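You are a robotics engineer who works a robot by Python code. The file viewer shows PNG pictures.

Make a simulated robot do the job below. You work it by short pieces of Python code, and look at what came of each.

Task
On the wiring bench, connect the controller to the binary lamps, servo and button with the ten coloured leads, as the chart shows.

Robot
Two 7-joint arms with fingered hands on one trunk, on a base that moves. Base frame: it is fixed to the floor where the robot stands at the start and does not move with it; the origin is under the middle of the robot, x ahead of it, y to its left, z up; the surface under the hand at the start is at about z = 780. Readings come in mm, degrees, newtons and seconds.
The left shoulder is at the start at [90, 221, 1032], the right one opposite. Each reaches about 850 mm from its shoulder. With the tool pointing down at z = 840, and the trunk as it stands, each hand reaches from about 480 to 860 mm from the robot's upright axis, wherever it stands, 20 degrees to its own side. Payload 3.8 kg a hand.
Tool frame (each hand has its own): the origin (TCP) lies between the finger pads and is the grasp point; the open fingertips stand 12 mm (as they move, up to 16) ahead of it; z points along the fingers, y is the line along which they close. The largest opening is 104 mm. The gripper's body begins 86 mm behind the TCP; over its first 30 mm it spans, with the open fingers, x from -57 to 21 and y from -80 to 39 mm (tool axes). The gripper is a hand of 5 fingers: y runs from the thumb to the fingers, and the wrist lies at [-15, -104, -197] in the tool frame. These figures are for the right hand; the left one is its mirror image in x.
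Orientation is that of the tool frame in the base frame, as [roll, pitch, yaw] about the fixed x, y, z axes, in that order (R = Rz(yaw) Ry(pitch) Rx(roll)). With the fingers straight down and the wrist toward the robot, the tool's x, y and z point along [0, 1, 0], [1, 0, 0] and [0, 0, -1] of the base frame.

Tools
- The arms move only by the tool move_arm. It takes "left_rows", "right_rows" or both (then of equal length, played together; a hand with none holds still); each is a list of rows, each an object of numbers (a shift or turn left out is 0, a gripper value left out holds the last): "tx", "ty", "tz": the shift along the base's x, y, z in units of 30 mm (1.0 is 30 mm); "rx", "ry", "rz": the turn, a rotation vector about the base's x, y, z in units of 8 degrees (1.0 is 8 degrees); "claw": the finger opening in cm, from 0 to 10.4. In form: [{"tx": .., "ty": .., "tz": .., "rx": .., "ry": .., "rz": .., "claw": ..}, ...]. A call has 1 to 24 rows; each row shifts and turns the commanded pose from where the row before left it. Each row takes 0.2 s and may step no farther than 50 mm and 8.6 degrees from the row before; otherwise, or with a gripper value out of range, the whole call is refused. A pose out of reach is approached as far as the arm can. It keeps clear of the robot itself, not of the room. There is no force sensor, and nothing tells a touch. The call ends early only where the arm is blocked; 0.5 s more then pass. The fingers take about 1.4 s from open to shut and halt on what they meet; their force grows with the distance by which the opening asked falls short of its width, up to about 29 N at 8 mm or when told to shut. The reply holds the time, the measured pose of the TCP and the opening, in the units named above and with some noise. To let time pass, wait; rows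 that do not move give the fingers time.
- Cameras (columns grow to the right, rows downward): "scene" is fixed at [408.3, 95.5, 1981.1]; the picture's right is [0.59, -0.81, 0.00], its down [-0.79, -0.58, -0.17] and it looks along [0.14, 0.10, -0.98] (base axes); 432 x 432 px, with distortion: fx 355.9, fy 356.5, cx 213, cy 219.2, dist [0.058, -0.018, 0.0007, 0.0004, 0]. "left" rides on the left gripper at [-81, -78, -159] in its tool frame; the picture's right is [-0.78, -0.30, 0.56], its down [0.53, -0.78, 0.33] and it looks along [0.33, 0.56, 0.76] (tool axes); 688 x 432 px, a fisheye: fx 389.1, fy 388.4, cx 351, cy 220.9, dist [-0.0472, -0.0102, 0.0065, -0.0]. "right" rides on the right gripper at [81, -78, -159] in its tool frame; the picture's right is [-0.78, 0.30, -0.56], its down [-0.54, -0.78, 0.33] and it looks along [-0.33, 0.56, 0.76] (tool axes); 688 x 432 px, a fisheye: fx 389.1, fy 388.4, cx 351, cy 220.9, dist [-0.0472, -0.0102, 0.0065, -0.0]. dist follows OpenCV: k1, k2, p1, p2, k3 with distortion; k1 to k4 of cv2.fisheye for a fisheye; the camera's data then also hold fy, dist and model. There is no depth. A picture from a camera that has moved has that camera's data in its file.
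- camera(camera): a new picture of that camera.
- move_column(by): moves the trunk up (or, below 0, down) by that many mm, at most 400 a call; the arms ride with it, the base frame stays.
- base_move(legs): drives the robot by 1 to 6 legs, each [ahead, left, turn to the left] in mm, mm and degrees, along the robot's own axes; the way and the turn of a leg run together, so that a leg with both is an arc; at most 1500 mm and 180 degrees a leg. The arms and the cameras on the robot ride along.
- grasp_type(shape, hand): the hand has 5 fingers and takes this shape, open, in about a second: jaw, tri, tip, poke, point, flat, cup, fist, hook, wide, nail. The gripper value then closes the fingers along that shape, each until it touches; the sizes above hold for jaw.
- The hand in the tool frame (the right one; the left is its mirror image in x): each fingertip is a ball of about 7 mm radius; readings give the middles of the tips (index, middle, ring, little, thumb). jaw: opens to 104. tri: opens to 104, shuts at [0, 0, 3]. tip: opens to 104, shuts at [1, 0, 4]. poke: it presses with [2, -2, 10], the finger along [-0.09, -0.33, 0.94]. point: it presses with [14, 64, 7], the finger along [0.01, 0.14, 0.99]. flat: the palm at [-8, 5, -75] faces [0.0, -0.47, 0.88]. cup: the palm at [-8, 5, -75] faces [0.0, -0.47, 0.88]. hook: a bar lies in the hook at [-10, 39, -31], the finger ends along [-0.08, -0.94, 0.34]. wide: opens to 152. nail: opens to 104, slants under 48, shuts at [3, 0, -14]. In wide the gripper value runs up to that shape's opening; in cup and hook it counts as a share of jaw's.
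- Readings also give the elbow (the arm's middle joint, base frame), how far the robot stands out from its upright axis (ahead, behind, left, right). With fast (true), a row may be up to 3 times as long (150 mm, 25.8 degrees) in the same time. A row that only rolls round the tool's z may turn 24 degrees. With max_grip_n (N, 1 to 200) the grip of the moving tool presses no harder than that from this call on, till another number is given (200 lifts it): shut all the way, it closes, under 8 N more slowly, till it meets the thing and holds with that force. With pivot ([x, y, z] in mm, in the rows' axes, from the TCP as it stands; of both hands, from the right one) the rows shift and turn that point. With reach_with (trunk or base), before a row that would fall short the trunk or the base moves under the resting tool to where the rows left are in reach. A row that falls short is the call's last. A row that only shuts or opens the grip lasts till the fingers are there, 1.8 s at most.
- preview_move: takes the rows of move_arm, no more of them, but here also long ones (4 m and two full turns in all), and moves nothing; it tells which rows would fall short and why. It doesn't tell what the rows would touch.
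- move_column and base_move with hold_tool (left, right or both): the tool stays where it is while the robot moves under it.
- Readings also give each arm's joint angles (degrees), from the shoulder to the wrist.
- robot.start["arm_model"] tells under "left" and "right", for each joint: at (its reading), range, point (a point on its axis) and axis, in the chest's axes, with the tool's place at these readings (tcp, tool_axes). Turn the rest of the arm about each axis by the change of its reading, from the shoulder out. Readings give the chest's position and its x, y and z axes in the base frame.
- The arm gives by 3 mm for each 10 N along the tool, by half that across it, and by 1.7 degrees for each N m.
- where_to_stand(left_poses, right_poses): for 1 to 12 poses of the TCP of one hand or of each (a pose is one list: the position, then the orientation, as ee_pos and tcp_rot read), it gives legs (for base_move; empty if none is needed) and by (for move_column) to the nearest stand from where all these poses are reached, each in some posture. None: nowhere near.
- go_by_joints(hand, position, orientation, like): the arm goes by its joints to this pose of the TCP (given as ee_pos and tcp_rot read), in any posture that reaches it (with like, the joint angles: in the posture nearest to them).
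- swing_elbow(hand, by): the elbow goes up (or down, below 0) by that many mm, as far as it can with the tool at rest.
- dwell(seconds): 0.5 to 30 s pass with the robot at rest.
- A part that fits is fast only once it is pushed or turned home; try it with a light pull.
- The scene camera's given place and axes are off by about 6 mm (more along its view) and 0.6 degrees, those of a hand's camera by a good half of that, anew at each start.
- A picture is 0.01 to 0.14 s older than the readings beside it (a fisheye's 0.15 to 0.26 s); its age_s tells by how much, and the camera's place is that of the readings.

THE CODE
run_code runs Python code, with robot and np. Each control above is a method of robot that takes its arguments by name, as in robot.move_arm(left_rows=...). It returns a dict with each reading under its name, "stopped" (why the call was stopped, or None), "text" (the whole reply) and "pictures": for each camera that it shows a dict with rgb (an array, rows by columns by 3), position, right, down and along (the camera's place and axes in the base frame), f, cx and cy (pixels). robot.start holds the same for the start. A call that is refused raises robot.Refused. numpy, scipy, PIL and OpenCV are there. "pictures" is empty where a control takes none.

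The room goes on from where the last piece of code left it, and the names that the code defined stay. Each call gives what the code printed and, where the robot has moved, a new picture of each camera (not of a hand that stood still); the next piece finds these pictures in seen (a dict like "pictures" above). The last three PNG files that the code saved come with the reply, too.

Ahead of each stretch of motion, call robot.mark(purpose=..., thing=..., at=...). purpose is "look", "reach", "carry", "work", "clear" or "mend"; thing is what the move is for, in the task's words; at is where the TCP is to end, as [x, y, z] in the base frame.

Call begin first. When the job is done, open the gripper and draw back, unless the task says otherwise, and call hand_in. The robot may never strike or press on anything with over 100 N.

Request:
begin()

```text
The code runs in /workdir/runs/start0.
clock: 0.0
left_ee_pos: [353.6, 491.9, 1094.4]
left_tcp_rot: [179.9, 0.0, 90.1]
left_opening: 103.8
left_shape: jaw
left_fingertips: [[-5.5, 57.8, 3.3], [10.6, 58.3, 4.5], [27.5, 60.0, 0.4], [43.1, 57.7, -18.5], [-0.4, -58.8, 2.0]]
left_joint angles: [6.2, 78.9, 71.8, 106.8, 89.5, -115.2, 6.9]
left_elbow: [90.6, 513.9, 1000.7]
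right_ee_pos: [429.0, 37.6, 1050.2]
right_tcp_rot: [-179.9, 0.0, 90.0]
right_opening: 103.6
right_shape: jaw
right_fingertips: [[6.5, 58.2, 3.3], [-11.3, 59.4, 4.2], [-27.8, 58.8, -0.5], [-43.2, 56.5, -18.5], [0.0, -59.1, 1.7]]
right_joint angles: [121.0, 16.3, -64.5, 111.1, -104.7, 114.4, -93.3]
right_elbow: [367.2, -275.4, 1115.7]
trunk travel left (down, up): [-125.0, 331.0]
robot x, y, heading: [1.3, 0.8, 0.2]
stands out: [505.0, 316.0, 568.0, 341.0]
chest position: [52.1, 1.5, 1043.7]
chest axes: [[0.9593, 0.0, -0.2825], [0.0, 1.0, -0.0001], [0.2825, 0.0001, 0.9593]]
at 0 s; pictures: scene, right, left
```

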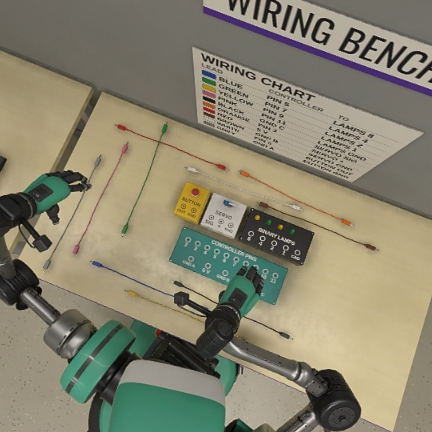

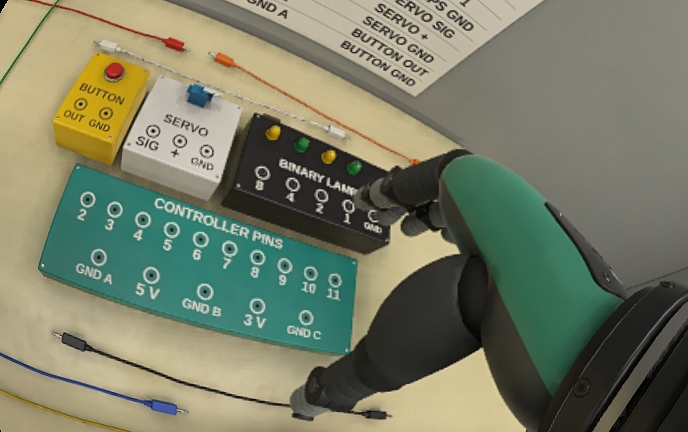

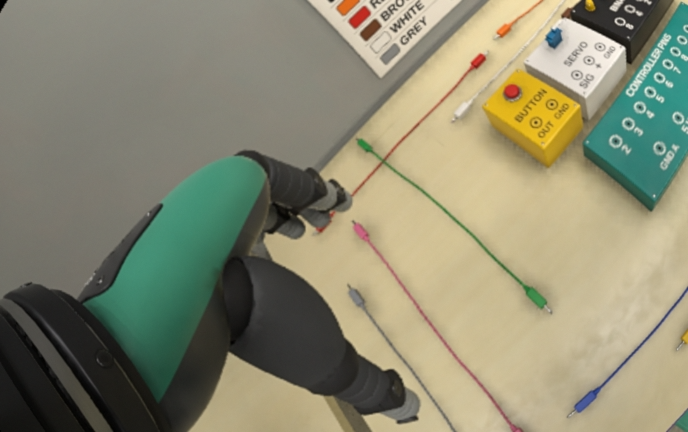

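```python
import numpy as np, cv2
from PIL import Image
print(robot.start.keys())
P=robot.start['pictures']
for k,v in P.items():
    print(k,{a:(b if a!='rgb' else b.shape) for a,b in v.items()})
print(robot.start['arm_model'])
def up(img,box,s,name):
    x0,y0,x1,y1=box
    im=Image.fromarray(img[y0:y1,x0:x1]).resize(((x1-x0)*s,(y1-y0)*s),Image.LANCZOS); im.save(name)
up(P['scene']['rgb'],(180,30,432,220),5,'a.png')
up(P['scene']['rgb'],(0,80,432,400),3,'b.png')
```

```text
dict_keys(['stopped', 'text', 'clock', 'left_ee_pos', 'left_tcp_rot', 'left_opening', 'left_shape', 'left_fingertips', 'left_joint angles', 'left_elbow', 'right_ee_pos', 'right_tcp_rot', 'right_opening', 'right_shape', 'right_fingertips', 'right_joint angles', 'right_elbow', 'trunk travel left (down, up)', 'robot x, y, heading', 'stands out', 'chest position', 'chest axes', 'pictures', 'arm_model'])
scene {'position': array([ 408.3,   95.5, 1981.1]), 'right': array([ 0.5919, -0.806 ,  0.    ]), 'down': array([-0.7938, -0.583 , -0.1734]), 'along': array([ 0.1397,  0.1026, -0.9849]), 'f': 355.9, 'cx': 213.0, 'cy': 219.2, 'fy': 356.5, 'dist': array([ 0.058 , -0.018 ,  0.0007,  0.0004,  0.    ]), 'model': 'radial', 'age_s': 0.119, 'rgb': (432, 432, 3)}
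right {'position': array([ 349.9,  119.3, 1209.3]), 'right': array([ 0.2953, -0.7754,  0.5581]), 'down': array([-0.7769, -0.5349, -0.3323]), 'along': array([ 0.5562, -0.3354, -0.7604]), 'f': 389.1, 'cx': 351.0, 'cy': 220.9, 'fy': 388.4, 'dist': array([-0.0472, -0.0102,  0.0065, -0.    ]), 'model': 'fisheye', 'age_s': 0.184, 'rgb': (432, 688, 3)}
left {'position': array([ 275.6,  410.8, 1253.8]), 'right': array([-0.2974, -0.7763, -0.5558]), 'down': array([-0.7767,  0.5352, -0.332 ]), 'along': array([ 0.5552,  0.3329, -0.7622]), 'f': 389.1, 'cx': 351.0, 'cy': 220.9, 'fy': 388.4, 'dist': array([-0.0472, -0.0102,  0.0065, -0.    ]), 'model': 'fisheye', 'age_s': 0.208, 'rgb': (432, 688, 3)}
{'left': {'at': [6.25, 78.93, 71.77, 106.76, 89.51, -115.17, 6.89], 'range': [[-66.0, 170.0], [-23.0, 147.0], [-147.0, 147.0], [2.0, 144.0], [-164.0, 164.0], [-115.0, 115.0], [-172.0, 172.0]], 'point': [[39.7, 151.9, 0.2], [39.7, 221.0, 0.2], [41.5, 306.9, -16.5], [51.9, 512.9, -27.1], [74.7, 530.9, 78.0], [118.0, 506.7, 295.5], [162.2, 506.7, 262.7]], 'axis': [[0.0, -1.0, -0.0001], [0.994, 0.0, 0.1091], [-0.0209, -0.9814, 0.1908], [0.9777, -0.06, -0.2015], [-0.1943, 0.1085, -0.9749], [-0.072, -0.9928, -0.0961], [-0.8028, 0.0005, 0.5962]], 'slides': [False, False, False, False, False, False, False], 'tcp': [273.9, 491.6, 135.8], 'tool_axes': [[0.0005, 1.0, -0.0002], [0.9593, -0.0004, 0.2823], [0.2823, -0.0003, -0.9593]]}, 'right': {'at': [121.04, 16.32, -64.49, 111.12, -104.73, 114.4, -93.26], 'range': [[-66.0, 170.0], [-23.0, 147.0], [-147.0, 147.0], [2.0, 144.0], [-164.0, 164.0], [-115.0, 115.0], [-172.0, 172.0]], 'point': [[39.7, -152.2, 0.2], [39.7, -221.2, 0.2], [111.7, -245.9, 43.5], [279.6, -277.7, 159.5], [270.7, -180.8, 208.7], [203.5, 22.0, 272.9], [247.7, 22.0, 240.1]], 'axis':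 [[0.0, -1.0, -0.0001], [0.5159, 0.0001, -0.8567], [0.8222, -0.281, 0.495], [-0.5692, -0.4135, 0.7107], [-0.3009, 0.9091, 0.2879], [-0.5952, 0.0568, -0.8015], [0.8028, 0.0001, -0.5962]], 'slides': [False, False, False, False, False, False, False], 'tcp': [359.4, 37.0, 113.2], 'tool_axes': [[-0.0001, 1.0, 0.0], [0.9593, 0.0001, 0.2824], [0.2824, 0.0, -0.9593]]}}
at 0 s; pictures: a.png, b.png
```

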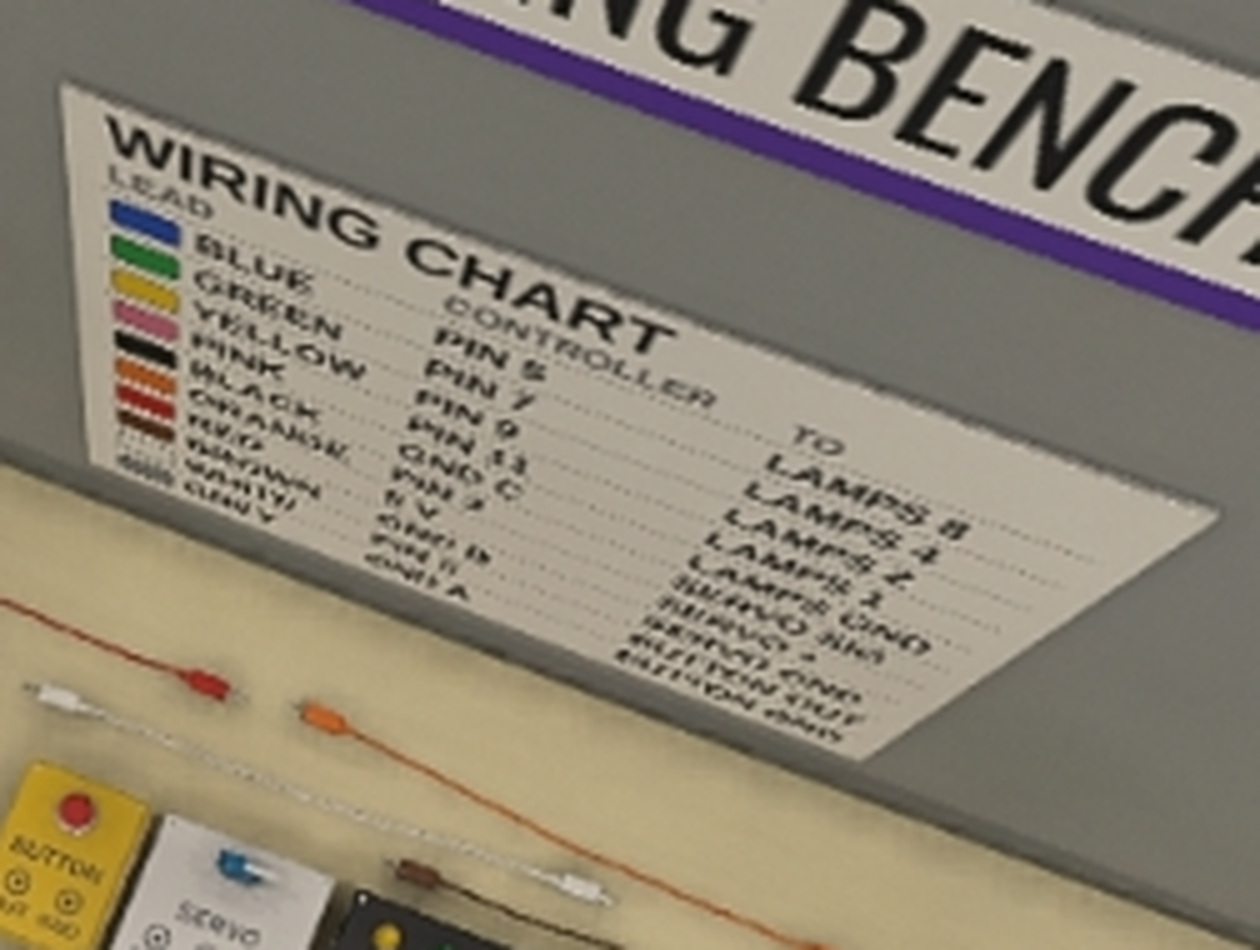

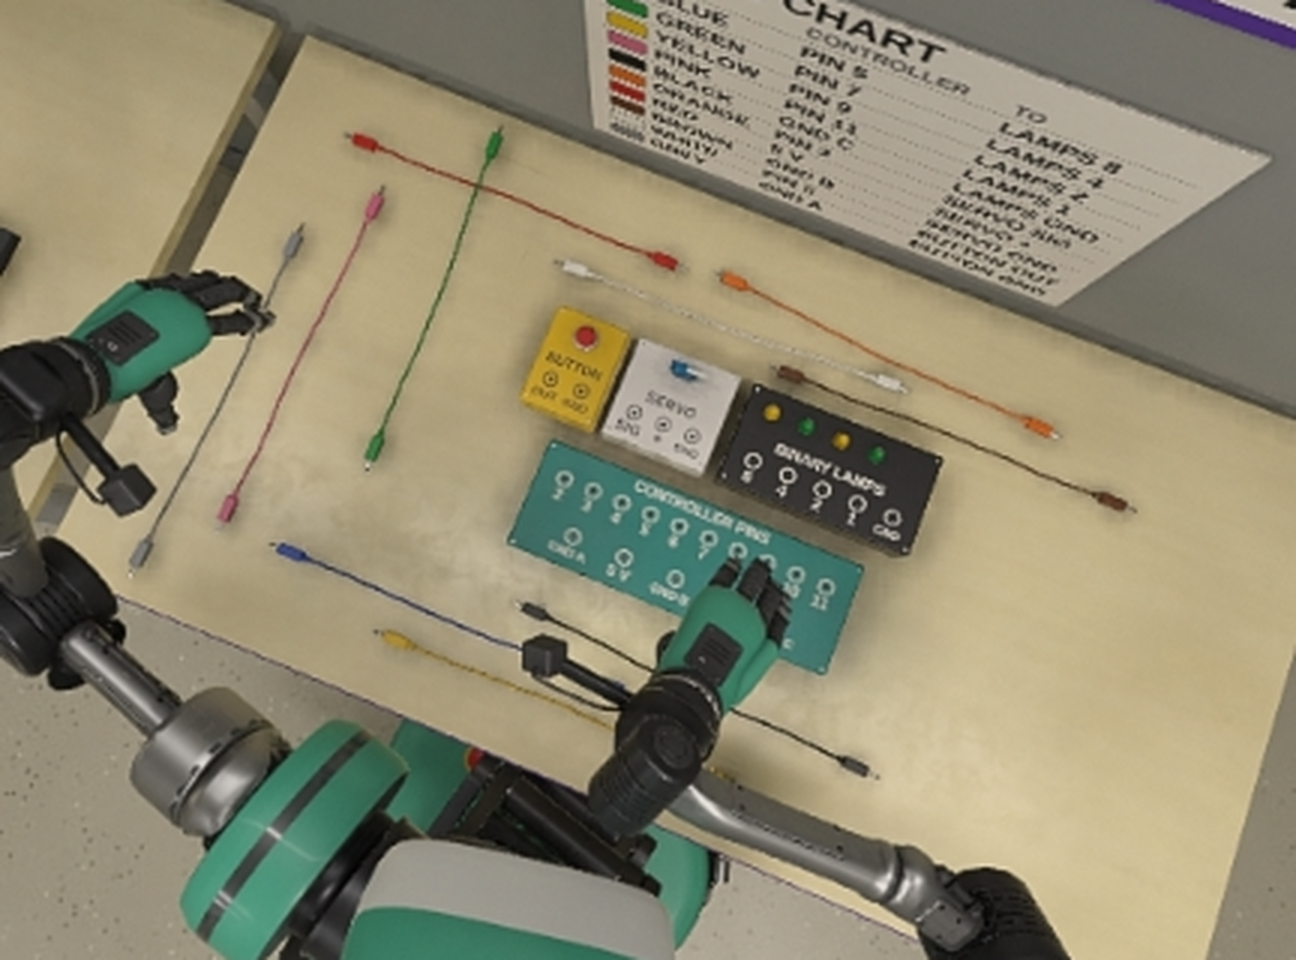

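```python
from scipy.spatial.transform import Rotation as Rot
from scipy.optimize import least_squares
def axes(c): return np.array([c['right'],c['down'],c['along']],float)
def proj(c,X):
    X=np.asarray(X,float); sh=X.shape[:-1]
    q=(X.reshape(-1,3)-c['position'])@axes(c).T
    d=c['dist']
    if c['model']=='fisheye':
        r=np.hypot(q[:,0],q[:,1]); th=np.arctan2(r,q[:,2]); t2=th*th
        td=th*(1+d[0]*t2+d[1]*t2**2+d[2]*t2**3+d[3]*t2**4)
        s=td/np.maximum(r,1e-9); x=q[:,0]*s; y=q[:,1]*s
    else:
        a=q[:,0]/q[:,2]; b=q[:,1]/q[:,2]; r2=a*a+b*b
        k=1+d[0]*r2+d[1]*r2**2+d[4]*r2**3
        x=a*k+2*d[2]*a*b+d[3]*(r2+2*a*a); y=b*k+d[2]*(r2+2*b*b)+2*d[3]*a*b
    return np.stack([c['f']*x+c['cx'],c['fy']*y+c['cy']],-1).reshape(sh+(2,))
def ray(c,uv):
    uv=np.asarray(uv,float); sh=uv.shape[:-1]; u=uv.reshape(-1,2)
    x=(u[:,0]-c['cx'])/c['f']; y=(u[:,1]-c['cy'])/c['fy']; d=c['dist']
    if c['model']=='fisheye':
        td=np.hypot(x,y); th=td.copy()
        for i in range(20):
            t2=th*th; th=td/(1+d[0]*t2+d[1]*t2**2+d[2]*t2**3+d[3]*t2**4)
        s=np.sin(th)/np.maximum(td,1e-9); q=np.stack([x*s,y*s,np.cos(th)],-1)
    else:
        K=np.array([[c['f'],0,c['cx']],[0,c['fy'],c['cy']],[0,0,1]])
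        p=cv2.undistortPoints(u.reshape(-1,1,2),K,np.array(d)).reshape(-1,2)
        q=np.c_[p,np.ones(len(p))]; q/=np.linalg.norm(q,axis=1)[:,None]
    return (q@np.linalg.inv(axes(c)).T).reshape(sh+(3,))
def onz(c,uv,z):
    r=ray(c,uv); t=(z-c['position'][2])/r[...,2]
    return c['position']+r*t[...,None]
def tri(obs):
    A=np.zeros((3,3)); b=np.zeros(3)
    for c,uv in obs:
        r=ray(c,uv); r=r/np.linalg.norm(r); M=np.eye(3)-np.outer(r,r); A+=M; b+=M@c['position']
    X=np.linalg.solve(A,b)
    return X,[np.round(proj(c,X)-uv,1) for c,uv in obs]
def avg(name,n=8):
    acc=0
    for i in range(n):
        r=robot.camera(camera=name); c=r['pictures'][name]; acc=acc+c['rgb'].astype(float)
    c=dict(c); c['rgb']=np.clip(acc/n+.5,0,255).astype(np.uint8); return c
def rect(c,o,eu,ev,W,H,s):
    u,v=np.meshgrid(np.arange(int(W*s))/s,np.arange(int(H*s))/s)
    X=np.asarray(o,float)+u[...,None]*np.asarray(eu,float)+v[...,None]*np.asarray(ev,float)
    m=proj(c,X).astype(np.float32)
    return cv2.remap(c['rgb'],m[...,0],m[...,1],cv2.INTER_CUBIC)
def save(img,name): Image.fromarray(img).save(name)
S0=avg('scene',12); R0=avg('right',6); L0=avg('left',6)
for n,uv in dict(tl=(101,92),tr=(431,220),fr=(396,430),fl=(15,268),f2=(306,393),f3=(40,279)).items(): print(n,onz(S0,uv,780).round(0))
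up(R0['rgb'],(20,0,440,380),3,'a.png')
up(L0['rgb'],(300,0,688,432),3,'b.png')
up(S0['rgb'],(140,150,340,320),6,'c.png')
```

```text
tl [715. 823. 780.]
tr [1010. -371.  780.]
fr [ 386. -608.  780.]
fl [ 62. 650. 780.]
f2 [ 309. -336.  780.]
f3 [ 82. 561. 780.]
at 0 s; pictures: a.png, b.png, c.png
```

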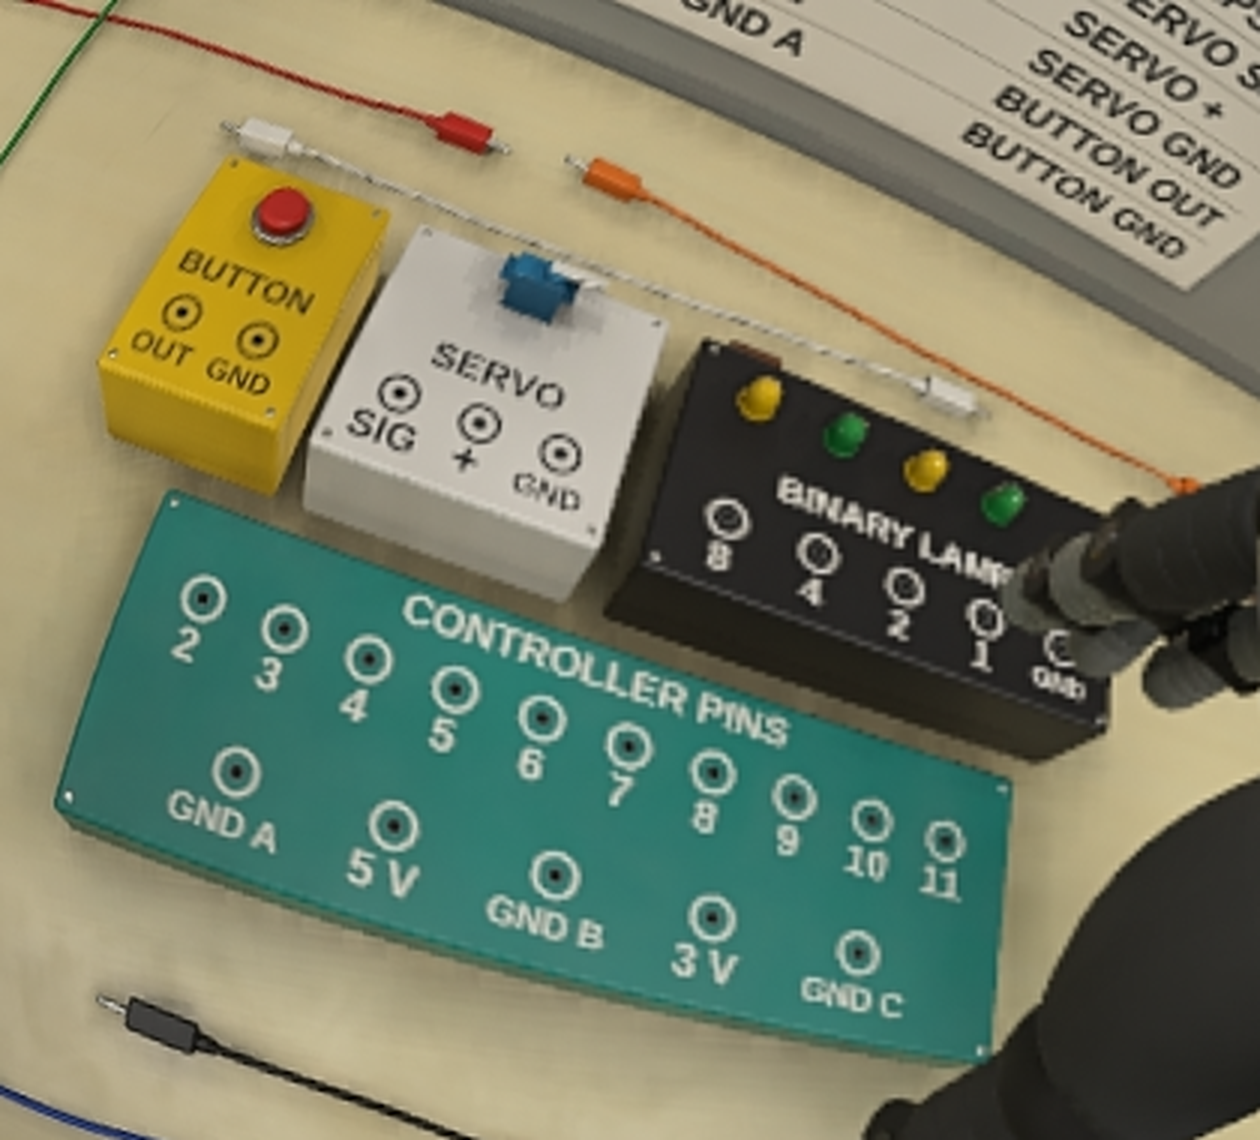

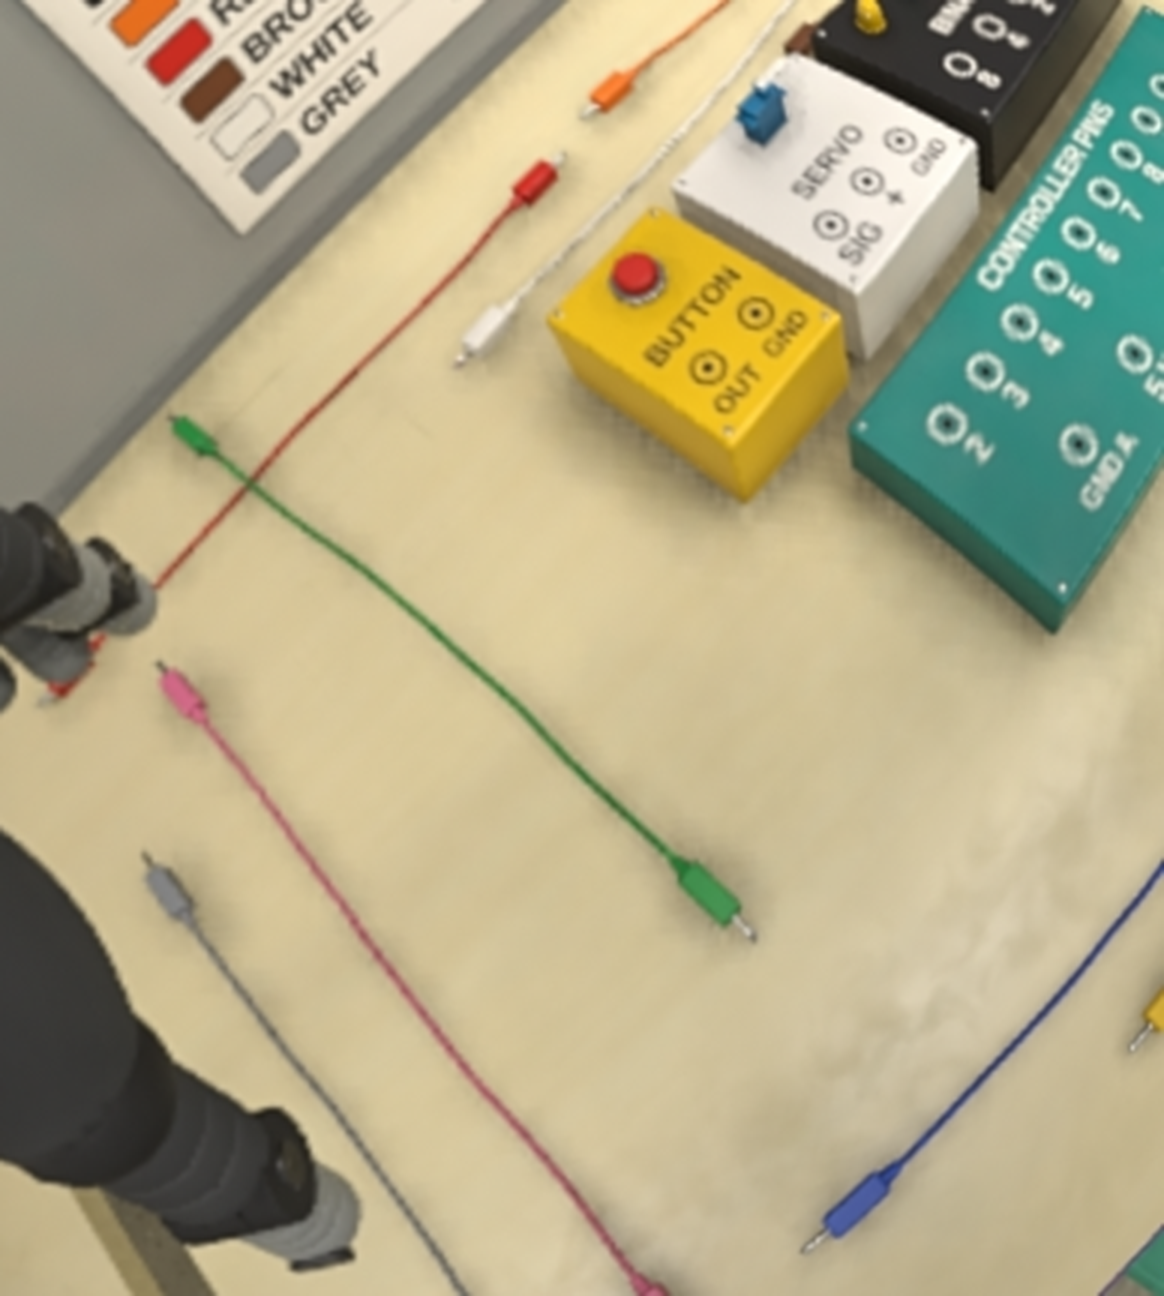

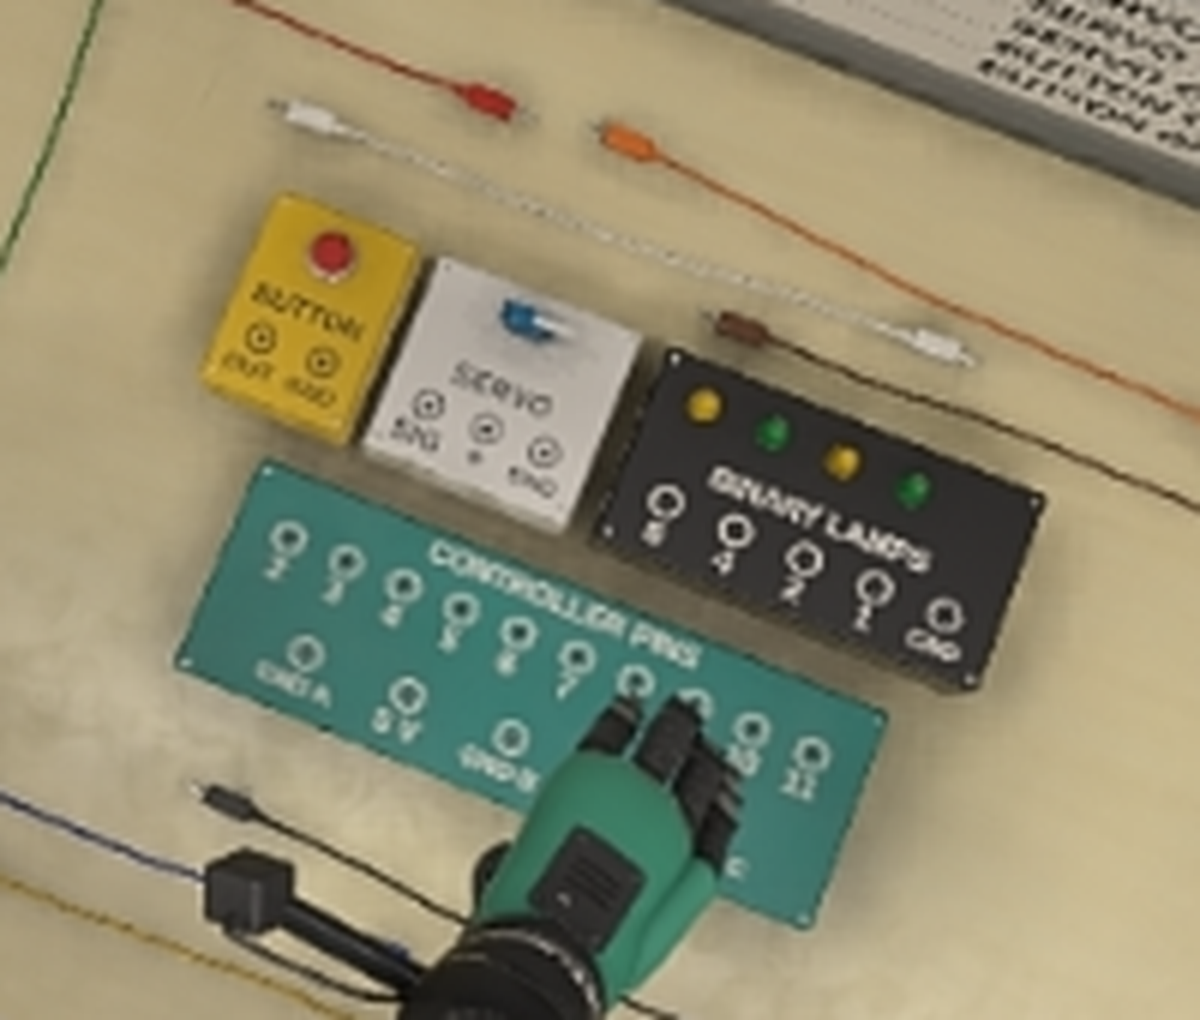

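```python
def U(box,s,p): return np.array([box[0]+(p[0]+.5)/s-.5, box[1]+(p[1]+.5)/s-.5])
Rp={'2':(203,598),'3':(284,628),'4':(369,659),'5':(455,689),'6':(542,718),'7':(628,746),'8':(713,772),'9':(794,797),'10':(871,820),'11':(944,841),
'GA':(236,771),'5V':(393,825),'GB':(555,875),'3V':(711,917),'GC':(857,953),'bOUT':(182,312),'bGND':(257,339),'sSIG':(399,393),'s+':(479,423),'sGND':(560,454),'L8':(727,520),'L4':(818,552),'L2':(904,586),'L1':(986,618)}
Lp={'2':(946,423),'3':(985,372),'4':(1019,323),'5':(1051,277),'6':(1079,234),'7':(1103,193),'8':(1126,155),'GA':(1078,444),'5V':(1134,355),'bOUT':(707,368),'bGND':(755,314),'sSIG':(830,225),'s+':(866,181),'sGND':(899,141),'L8':(960,65),'L4':(990,26)}
Sp={'2':(288,538),'3':(345,562),'4':(402,585),'5':(460,609),'6':(518,633),'7':(576,657),'8':(635,681),'10':(752,728),'11':(812,753),'GA':(305,653),'5V':(407,695),'GB':(510,737),'bOUT':(260,338),'bGND':(323,362),'sSIG':(428,405),'s+':(486,429),'sGND':(544,452),'L8':(665,501),'L4':(735,530),'L2':(804,558),'L1':(874,587),'LG':(944,615)}
Rp={k:U((20,0),3,v) for k,v in Rp.items()};Lp={k:U((300,0),3,v) for k,v in Lp.items()};Sp={k:U((140,150),6,v) for k,v in Sp.items()}
for k in Rp:
    o=[(c,d[k]) for c,d in ((R0,Rp),(L0,Lp),(S0,Sp)) if k in d]
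    if len(o)>1:
        X,e=tri(o); print(k,X.round(1),e, tri(o[:2])[0].round(1))
a=np.radians(14); ex=np.array([np.cos(a),np.sin(a),0]); ey=np.array([-np.sin(a),np.cos(a),0])
im=rect(S0,ex*950+ey*700+[0,0,785],-ey,-ex,1400,800,1.0); save(im,'a.png')
im=rect(S0,ex*895+ey*300+[0,0,1250],-ey,[0,0,-1],800,480,1.6); save(im,'b.png')
```

```text
2 [467.7 236.8 820. ] [array([-3.1, -2.5]), array([-2.8, -0.1]), array([1.4, 1.9])] [467.5 232.7 817.3]
3 [475.6 204.3 820.9] [array([-3.5, -1.9]), array([-2.7, -0.7]), array([1.3, 1.8])] [475.8 200.2 817.4]
4 [484.  172.  821.4] [array([-4. , -1.8]), array([-2.4, -1.1]), array([1.3, 1.8])] [484.8 167.5 816.6]
5 [491.9 139.5 822.4] [array([-4. , -1.2]), array([-2.4, -1.5]), array([1.1, 1.7])] [493.  134.9 817.2]
6 [500.1 107.1 823. ] [array([-4.1, -0.8]), array([-2.2, -1.8]), array([1. , 1.6])] [501.7 102.3 817.1]
7 [508.5  75.  823.6] [array([-4.1, -0.5]), array([-1.9, -1.9]), array([0.9, 1.4])] [510.7  69.7 816.8]
8 [516.8  42.6 824.3] [array([-4., -0.]), array([-1.9, -2.1]), array([0.7, 1.3])] [519.3  36.9 817.2]
10 [532.6 -18.9 836. ] [array([-1.1, -2.2]), array([0.3, 0.8])] [532.6 -18.9 836. ]
11 [541.1 -51.1 835.2] [array([-0.7, -1.6]), array([0.2, 0.6])] [541.1 -51.1 835.2]
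GA [423.7 191.9 821.9] [array([-4.3, -2.4]), array([-2.3, -0.8]), array([1.4, 1.8])] [424.1 187.2 816.5]
5V [438.2 135.  822.6] [array([-4.8, -1.5]), array([-2.1, -1.6]), array([1.2, 1.7])] [439.4 129.7 815.5]
GB [452.1  79.4 841.6] [array([-2.9, -4.1]), array([0.7, 1.4])] [452.1  79.4 841.6]
bOUT [545.2 313.3 837.2] [array([-1.2, -1.9]), array([-3.6,  0.6]), array([1.3, 1.9])] [542.8 309.3 838.6]
bGND [554.4 278.5 837.3] [array([-1. , -1.3]), array([-3.6,  0. ]), array([0.9, 1.8])] [551.5 275.2 839.1]
sSIG [569.1 218.  839.1] [array([-1.9, -1.4]), array([-3.1, -0.4]), array([1. , 1.8])] [567.5 214.8 839.1]
s+ [577.1 185.3 840.1] [array([-2.1, -1.1]), array([-2.8, -0.7]), array([0.9, 1.6])] [576.  182.3 839.5]
sGND [585.5 152.9 840.2] [array([-2.4, -0.9]), array([-2.6, -1. ]), array([0.8, 1.6])] [584.8 149.9 839. ]
L8 [602.1  85.3 841.4] [array([-2.6, -0.7]), array([-2.4, -1.3]), array([0.7, 1.6])] [602.2  81.9 839.2]
L4 [611.4  47.3 843.3] [array([-2.4,  0.4]), array([-2.5, -1.7]), array([0.5, 1.3])] [611.1  44.7 841.9]
L2 [621.6  10.8 848. ] [array([-1.3, -1.7]), array([0.4, 0.7])] [621.6  10.8 848. ]
L1 [630.5 -26.9 850. ] [array([-0.9, -1.3]), array([0.3, 0.6])] [630.5 -26.9 850. ]
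at 0 s; pictures: a.png, b.png
```

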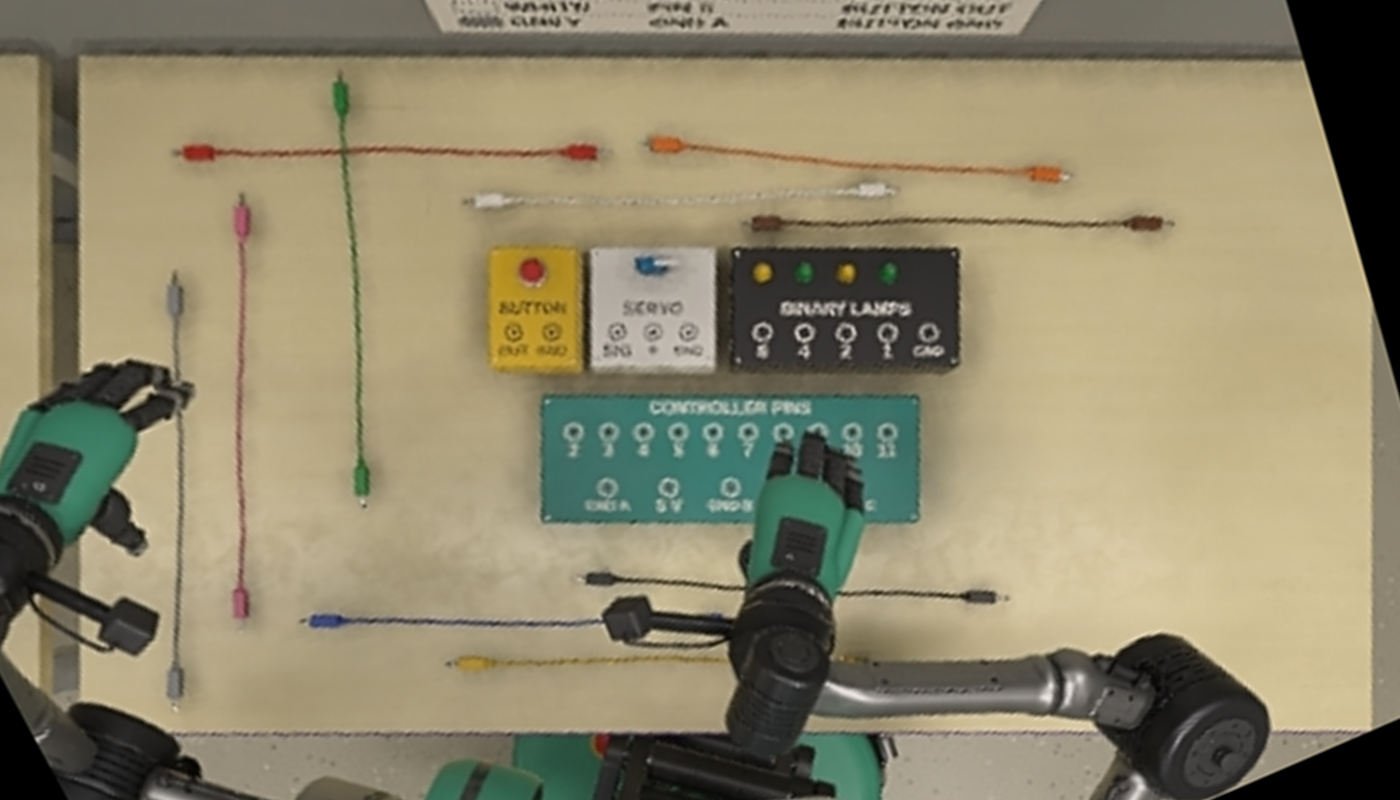

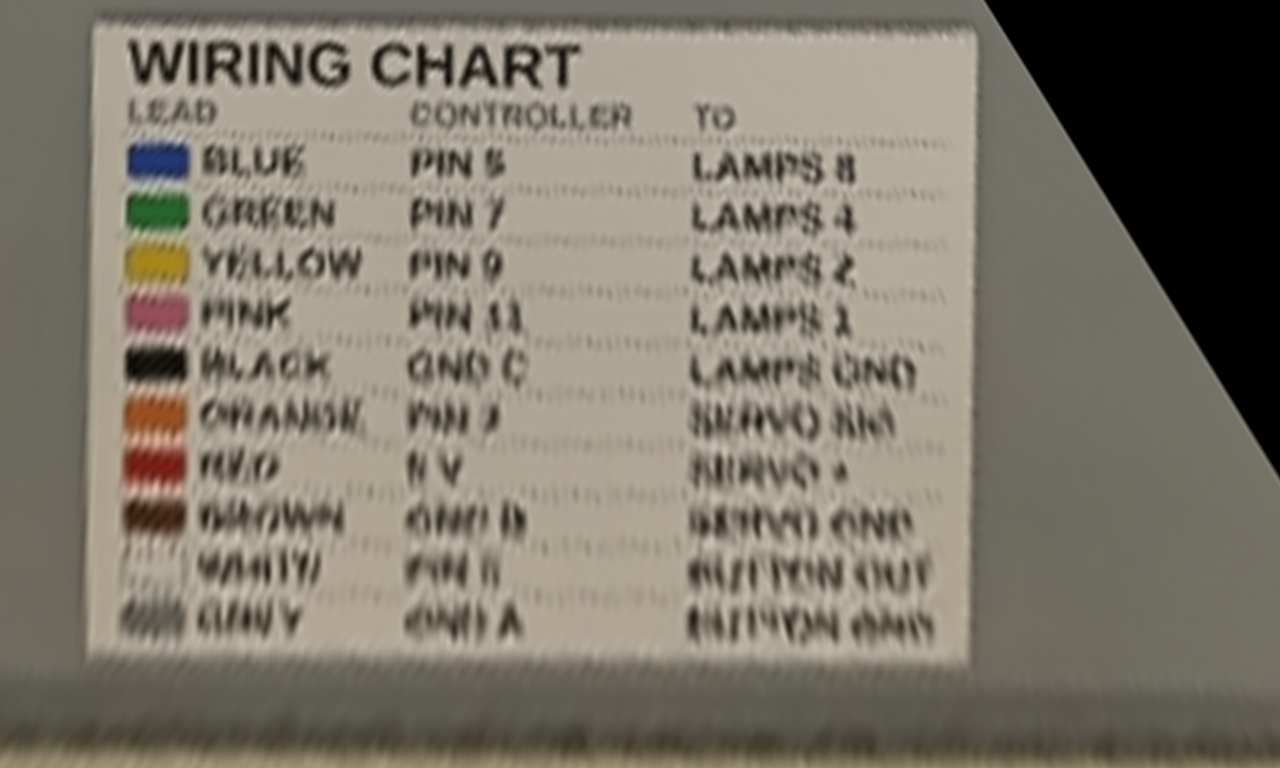

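```python
import time
def B(x,y,z=0): return ex*x+ey*y+np.array([0,0,z],float)
def toB(X): X=np.asarray(X); return np.stack([X@ex,X@ey,X[...,2]],-1)
def patch(c,ctr,W=80,H=80,s=6):
    im=rect(c,np.asarray(ctr)+ex*H/2+ey*W/2,-ey,-ex,W,H,s).copy()
    return im
a1=patch(R0,B(371,100,788)); a2=patch(R0,B(329,-10,788)); a3=patch(L0,B(470,338,788)); a4=patch(L0,B(329,375,788)); a5=patch(R0,B(805,35,788));a6=patch(R0,B(510,58,818))
save(np.vstack([np.hstack([a1,a2,a3]),np.hstack([a4,a5,a6])]),'a.png')
up(R0['rgb'],(30,310,210,430),7,'b.png')
up(R0['rgb'],(260,120,688,432),3,'c.png')
```

```text
at 0 s; pictures: a.png, b.png, c.png
```

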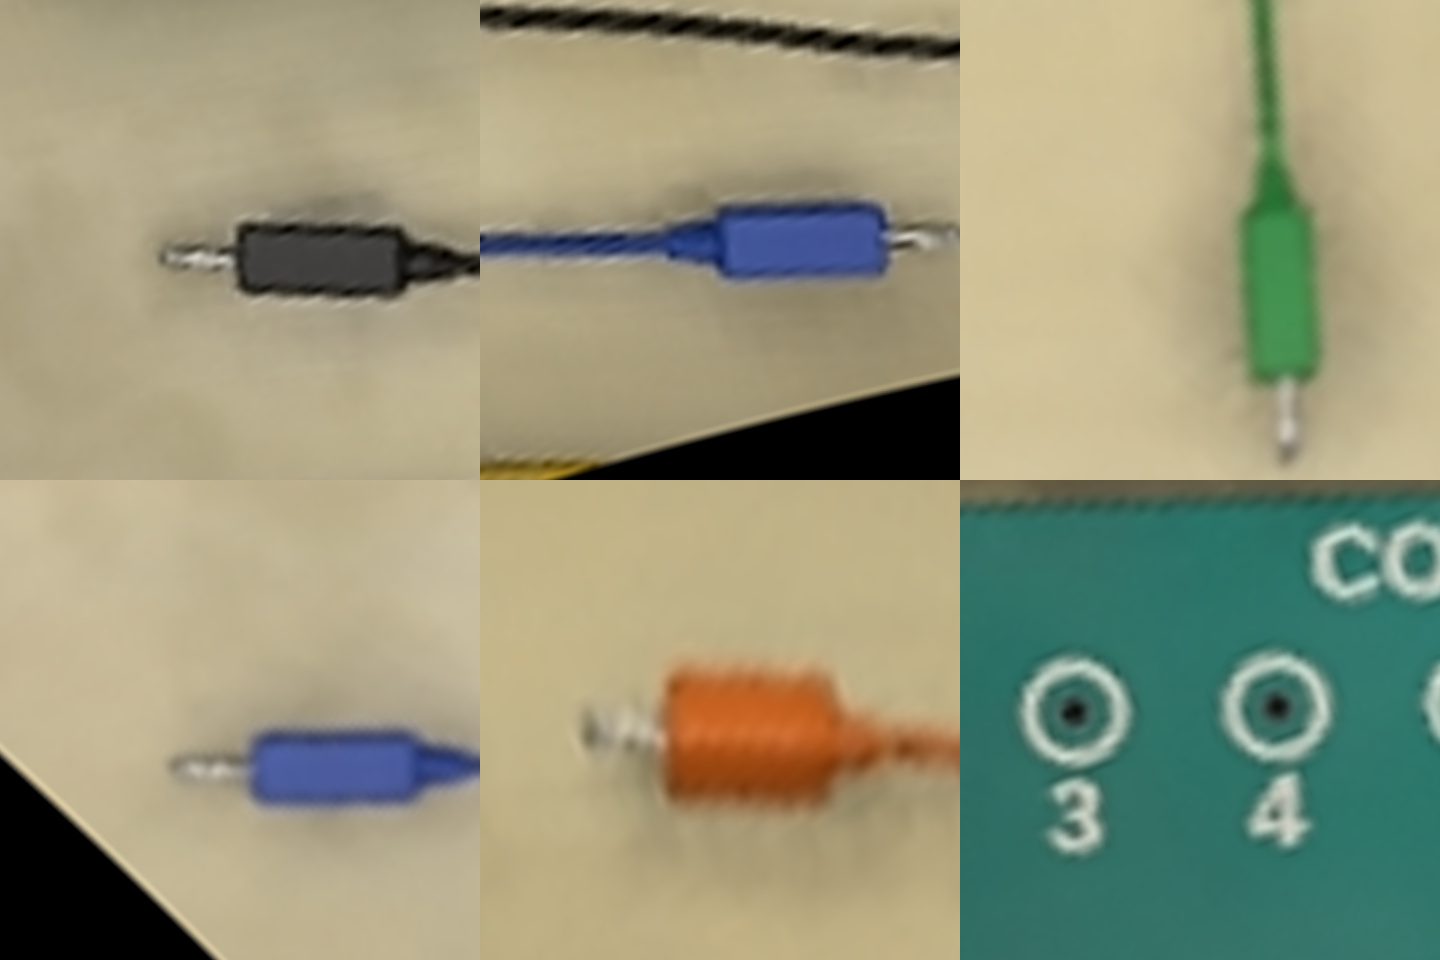

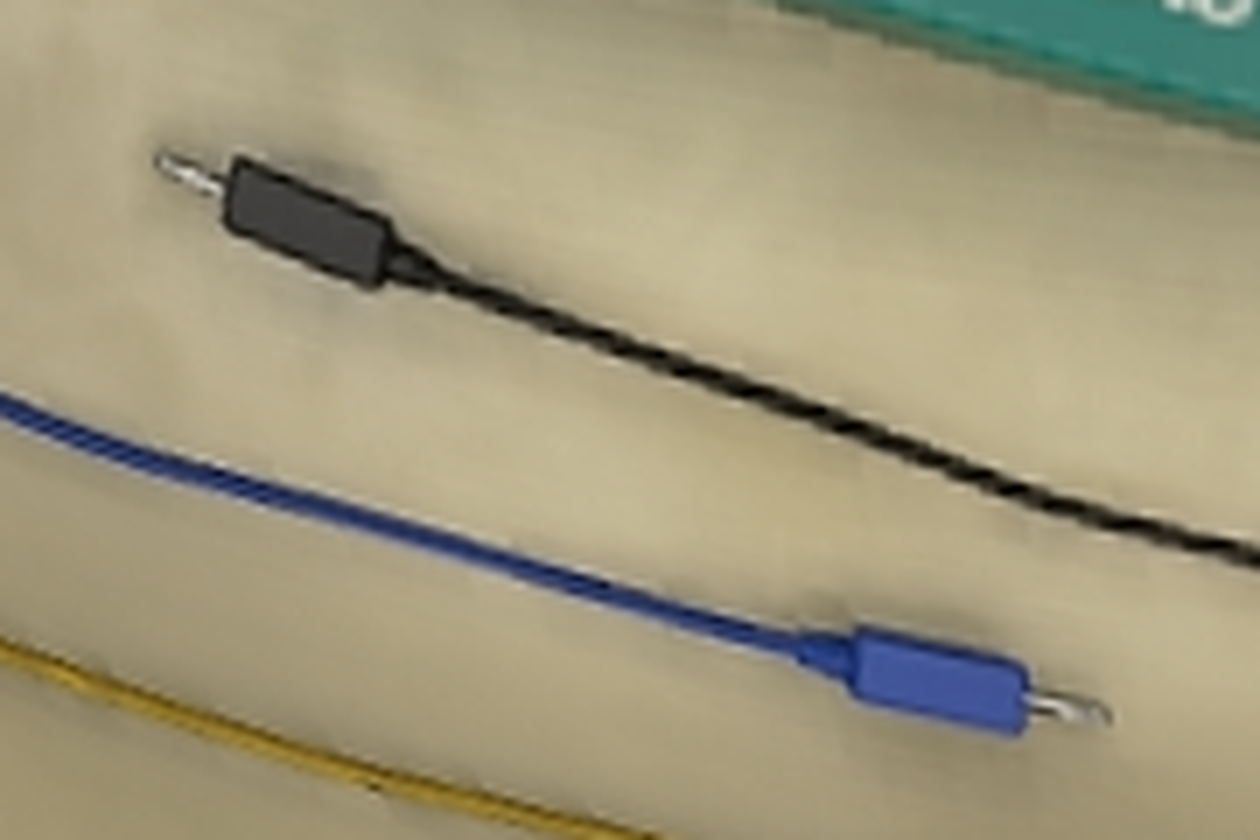

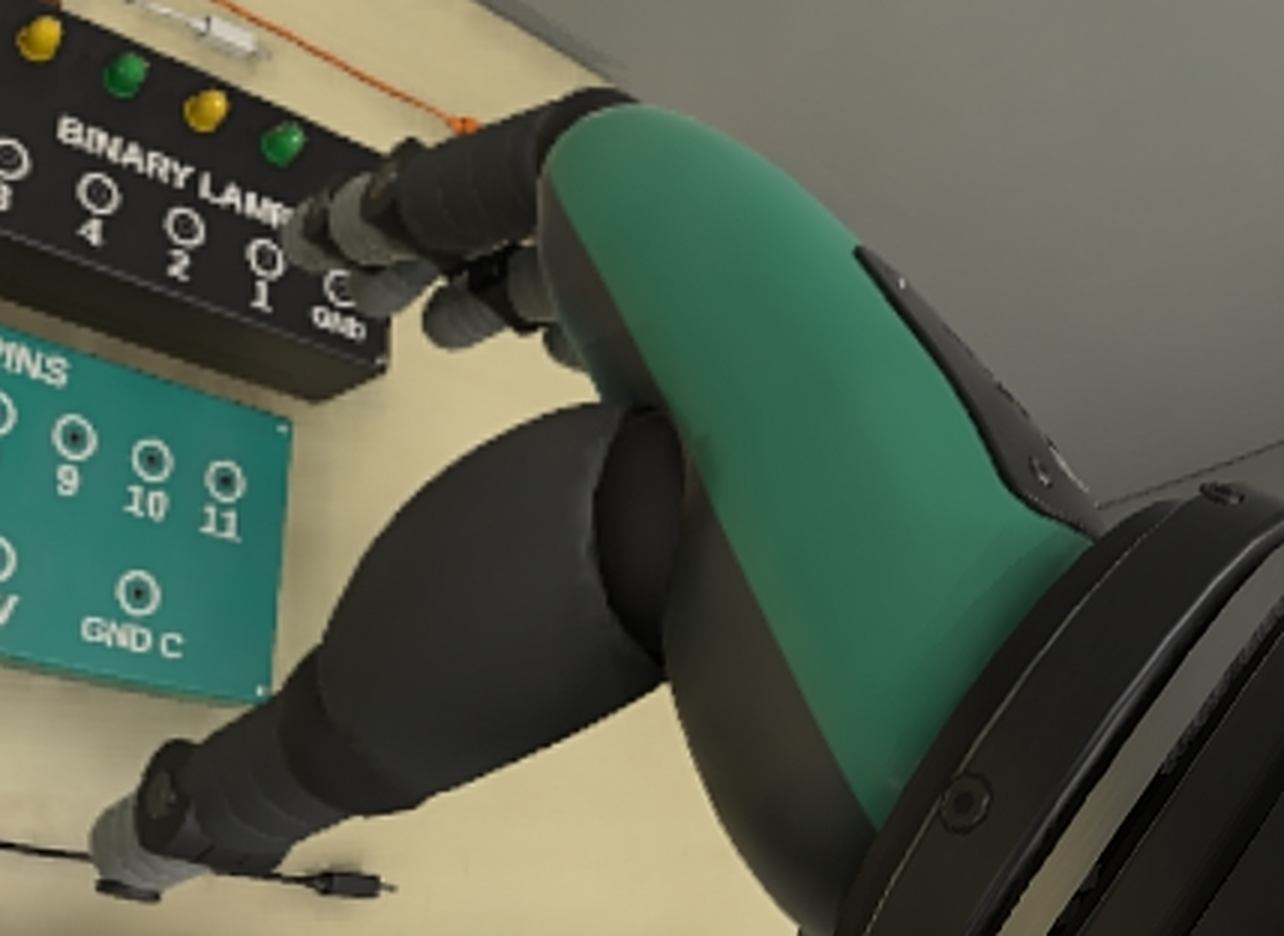

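```python
robot.mark(purpose='reach',thing='plugs of the leads (fingertip pinch)',at=[429,38,1050])
r=robot.grasp_type(shape='tip',hand='right'); 
r=robot.grasp_type(shape='tip',hand='left'); print(r['text'])
```

```text
clock: 1.8
left_ee_pos: [353.5, 491.9, 1094.4]
left_tcp_rot: [179.9, 0.0, 90.1]
left_opening: 103.2
left_shape: tip
left_fingertips: [[-0.9, 58.2, 3.2], [9.2, -4.4, -42.0], [25.0, -7.9, -50.1], [36.4, -8.2, -54.9], [-0.4, -58.8, 2.0]]
left_joint angles: [6.3, 78.9, 71.8, 106.8, 89.5, -115.2, 6.9]
left_elbow: [94.1, 512.8, 1002.2]
right_ee_pos: [428.9, 37.6, 1050.2]
right_tcp_rot: [-179.9, 0.0, 90.0]
right_opening: 103.7
right_shape: tip
right_fingertips: [[0.8, 57.7, 1.7], [-9.5, -4.4, -46.5], [-25.3, -8.2, -55.3], [-36.0, -7.5, -61.2], [0.6, -60.1, 2.1]]
right_joint angles: [121.0, 16.3, -64.5, 111.1, -104.7, 114.4, -93.3]
right_elbow: [367.2, -275.4, 1115.7]
trunk travel left (down, up): [-125.0, 331.0]
robot x, y, heading: [1.3, 0.8, 0.2]
stands out: [497.0, 316.0, 568.0, 341.0]
chest position: [52.1, 1.5, 1043.7]
chest axes: [[0.9593, 0.0, -0.2824], [0.0, 1.0, -0.0001], [0.2824, 0.0001, 0.9593]]
at 2 s; pictures: scene
```

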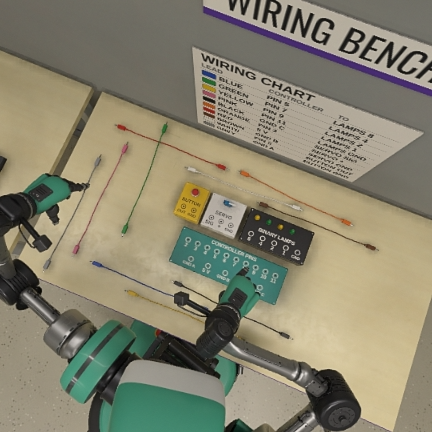

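```python
R1=avg('right',6); L1=avg('left',6); S1=avg('scene',10)
up(R1['rgb'],(0,0,688,432),2,'a.png'); up(L1['rgb'],(0,0,688,432),2,'b.png')
up(S1['rgb'],(0,150,300,400),4,'c.png')
```

```text
at 2 s; pictures: a.png, b.png, c.png
```

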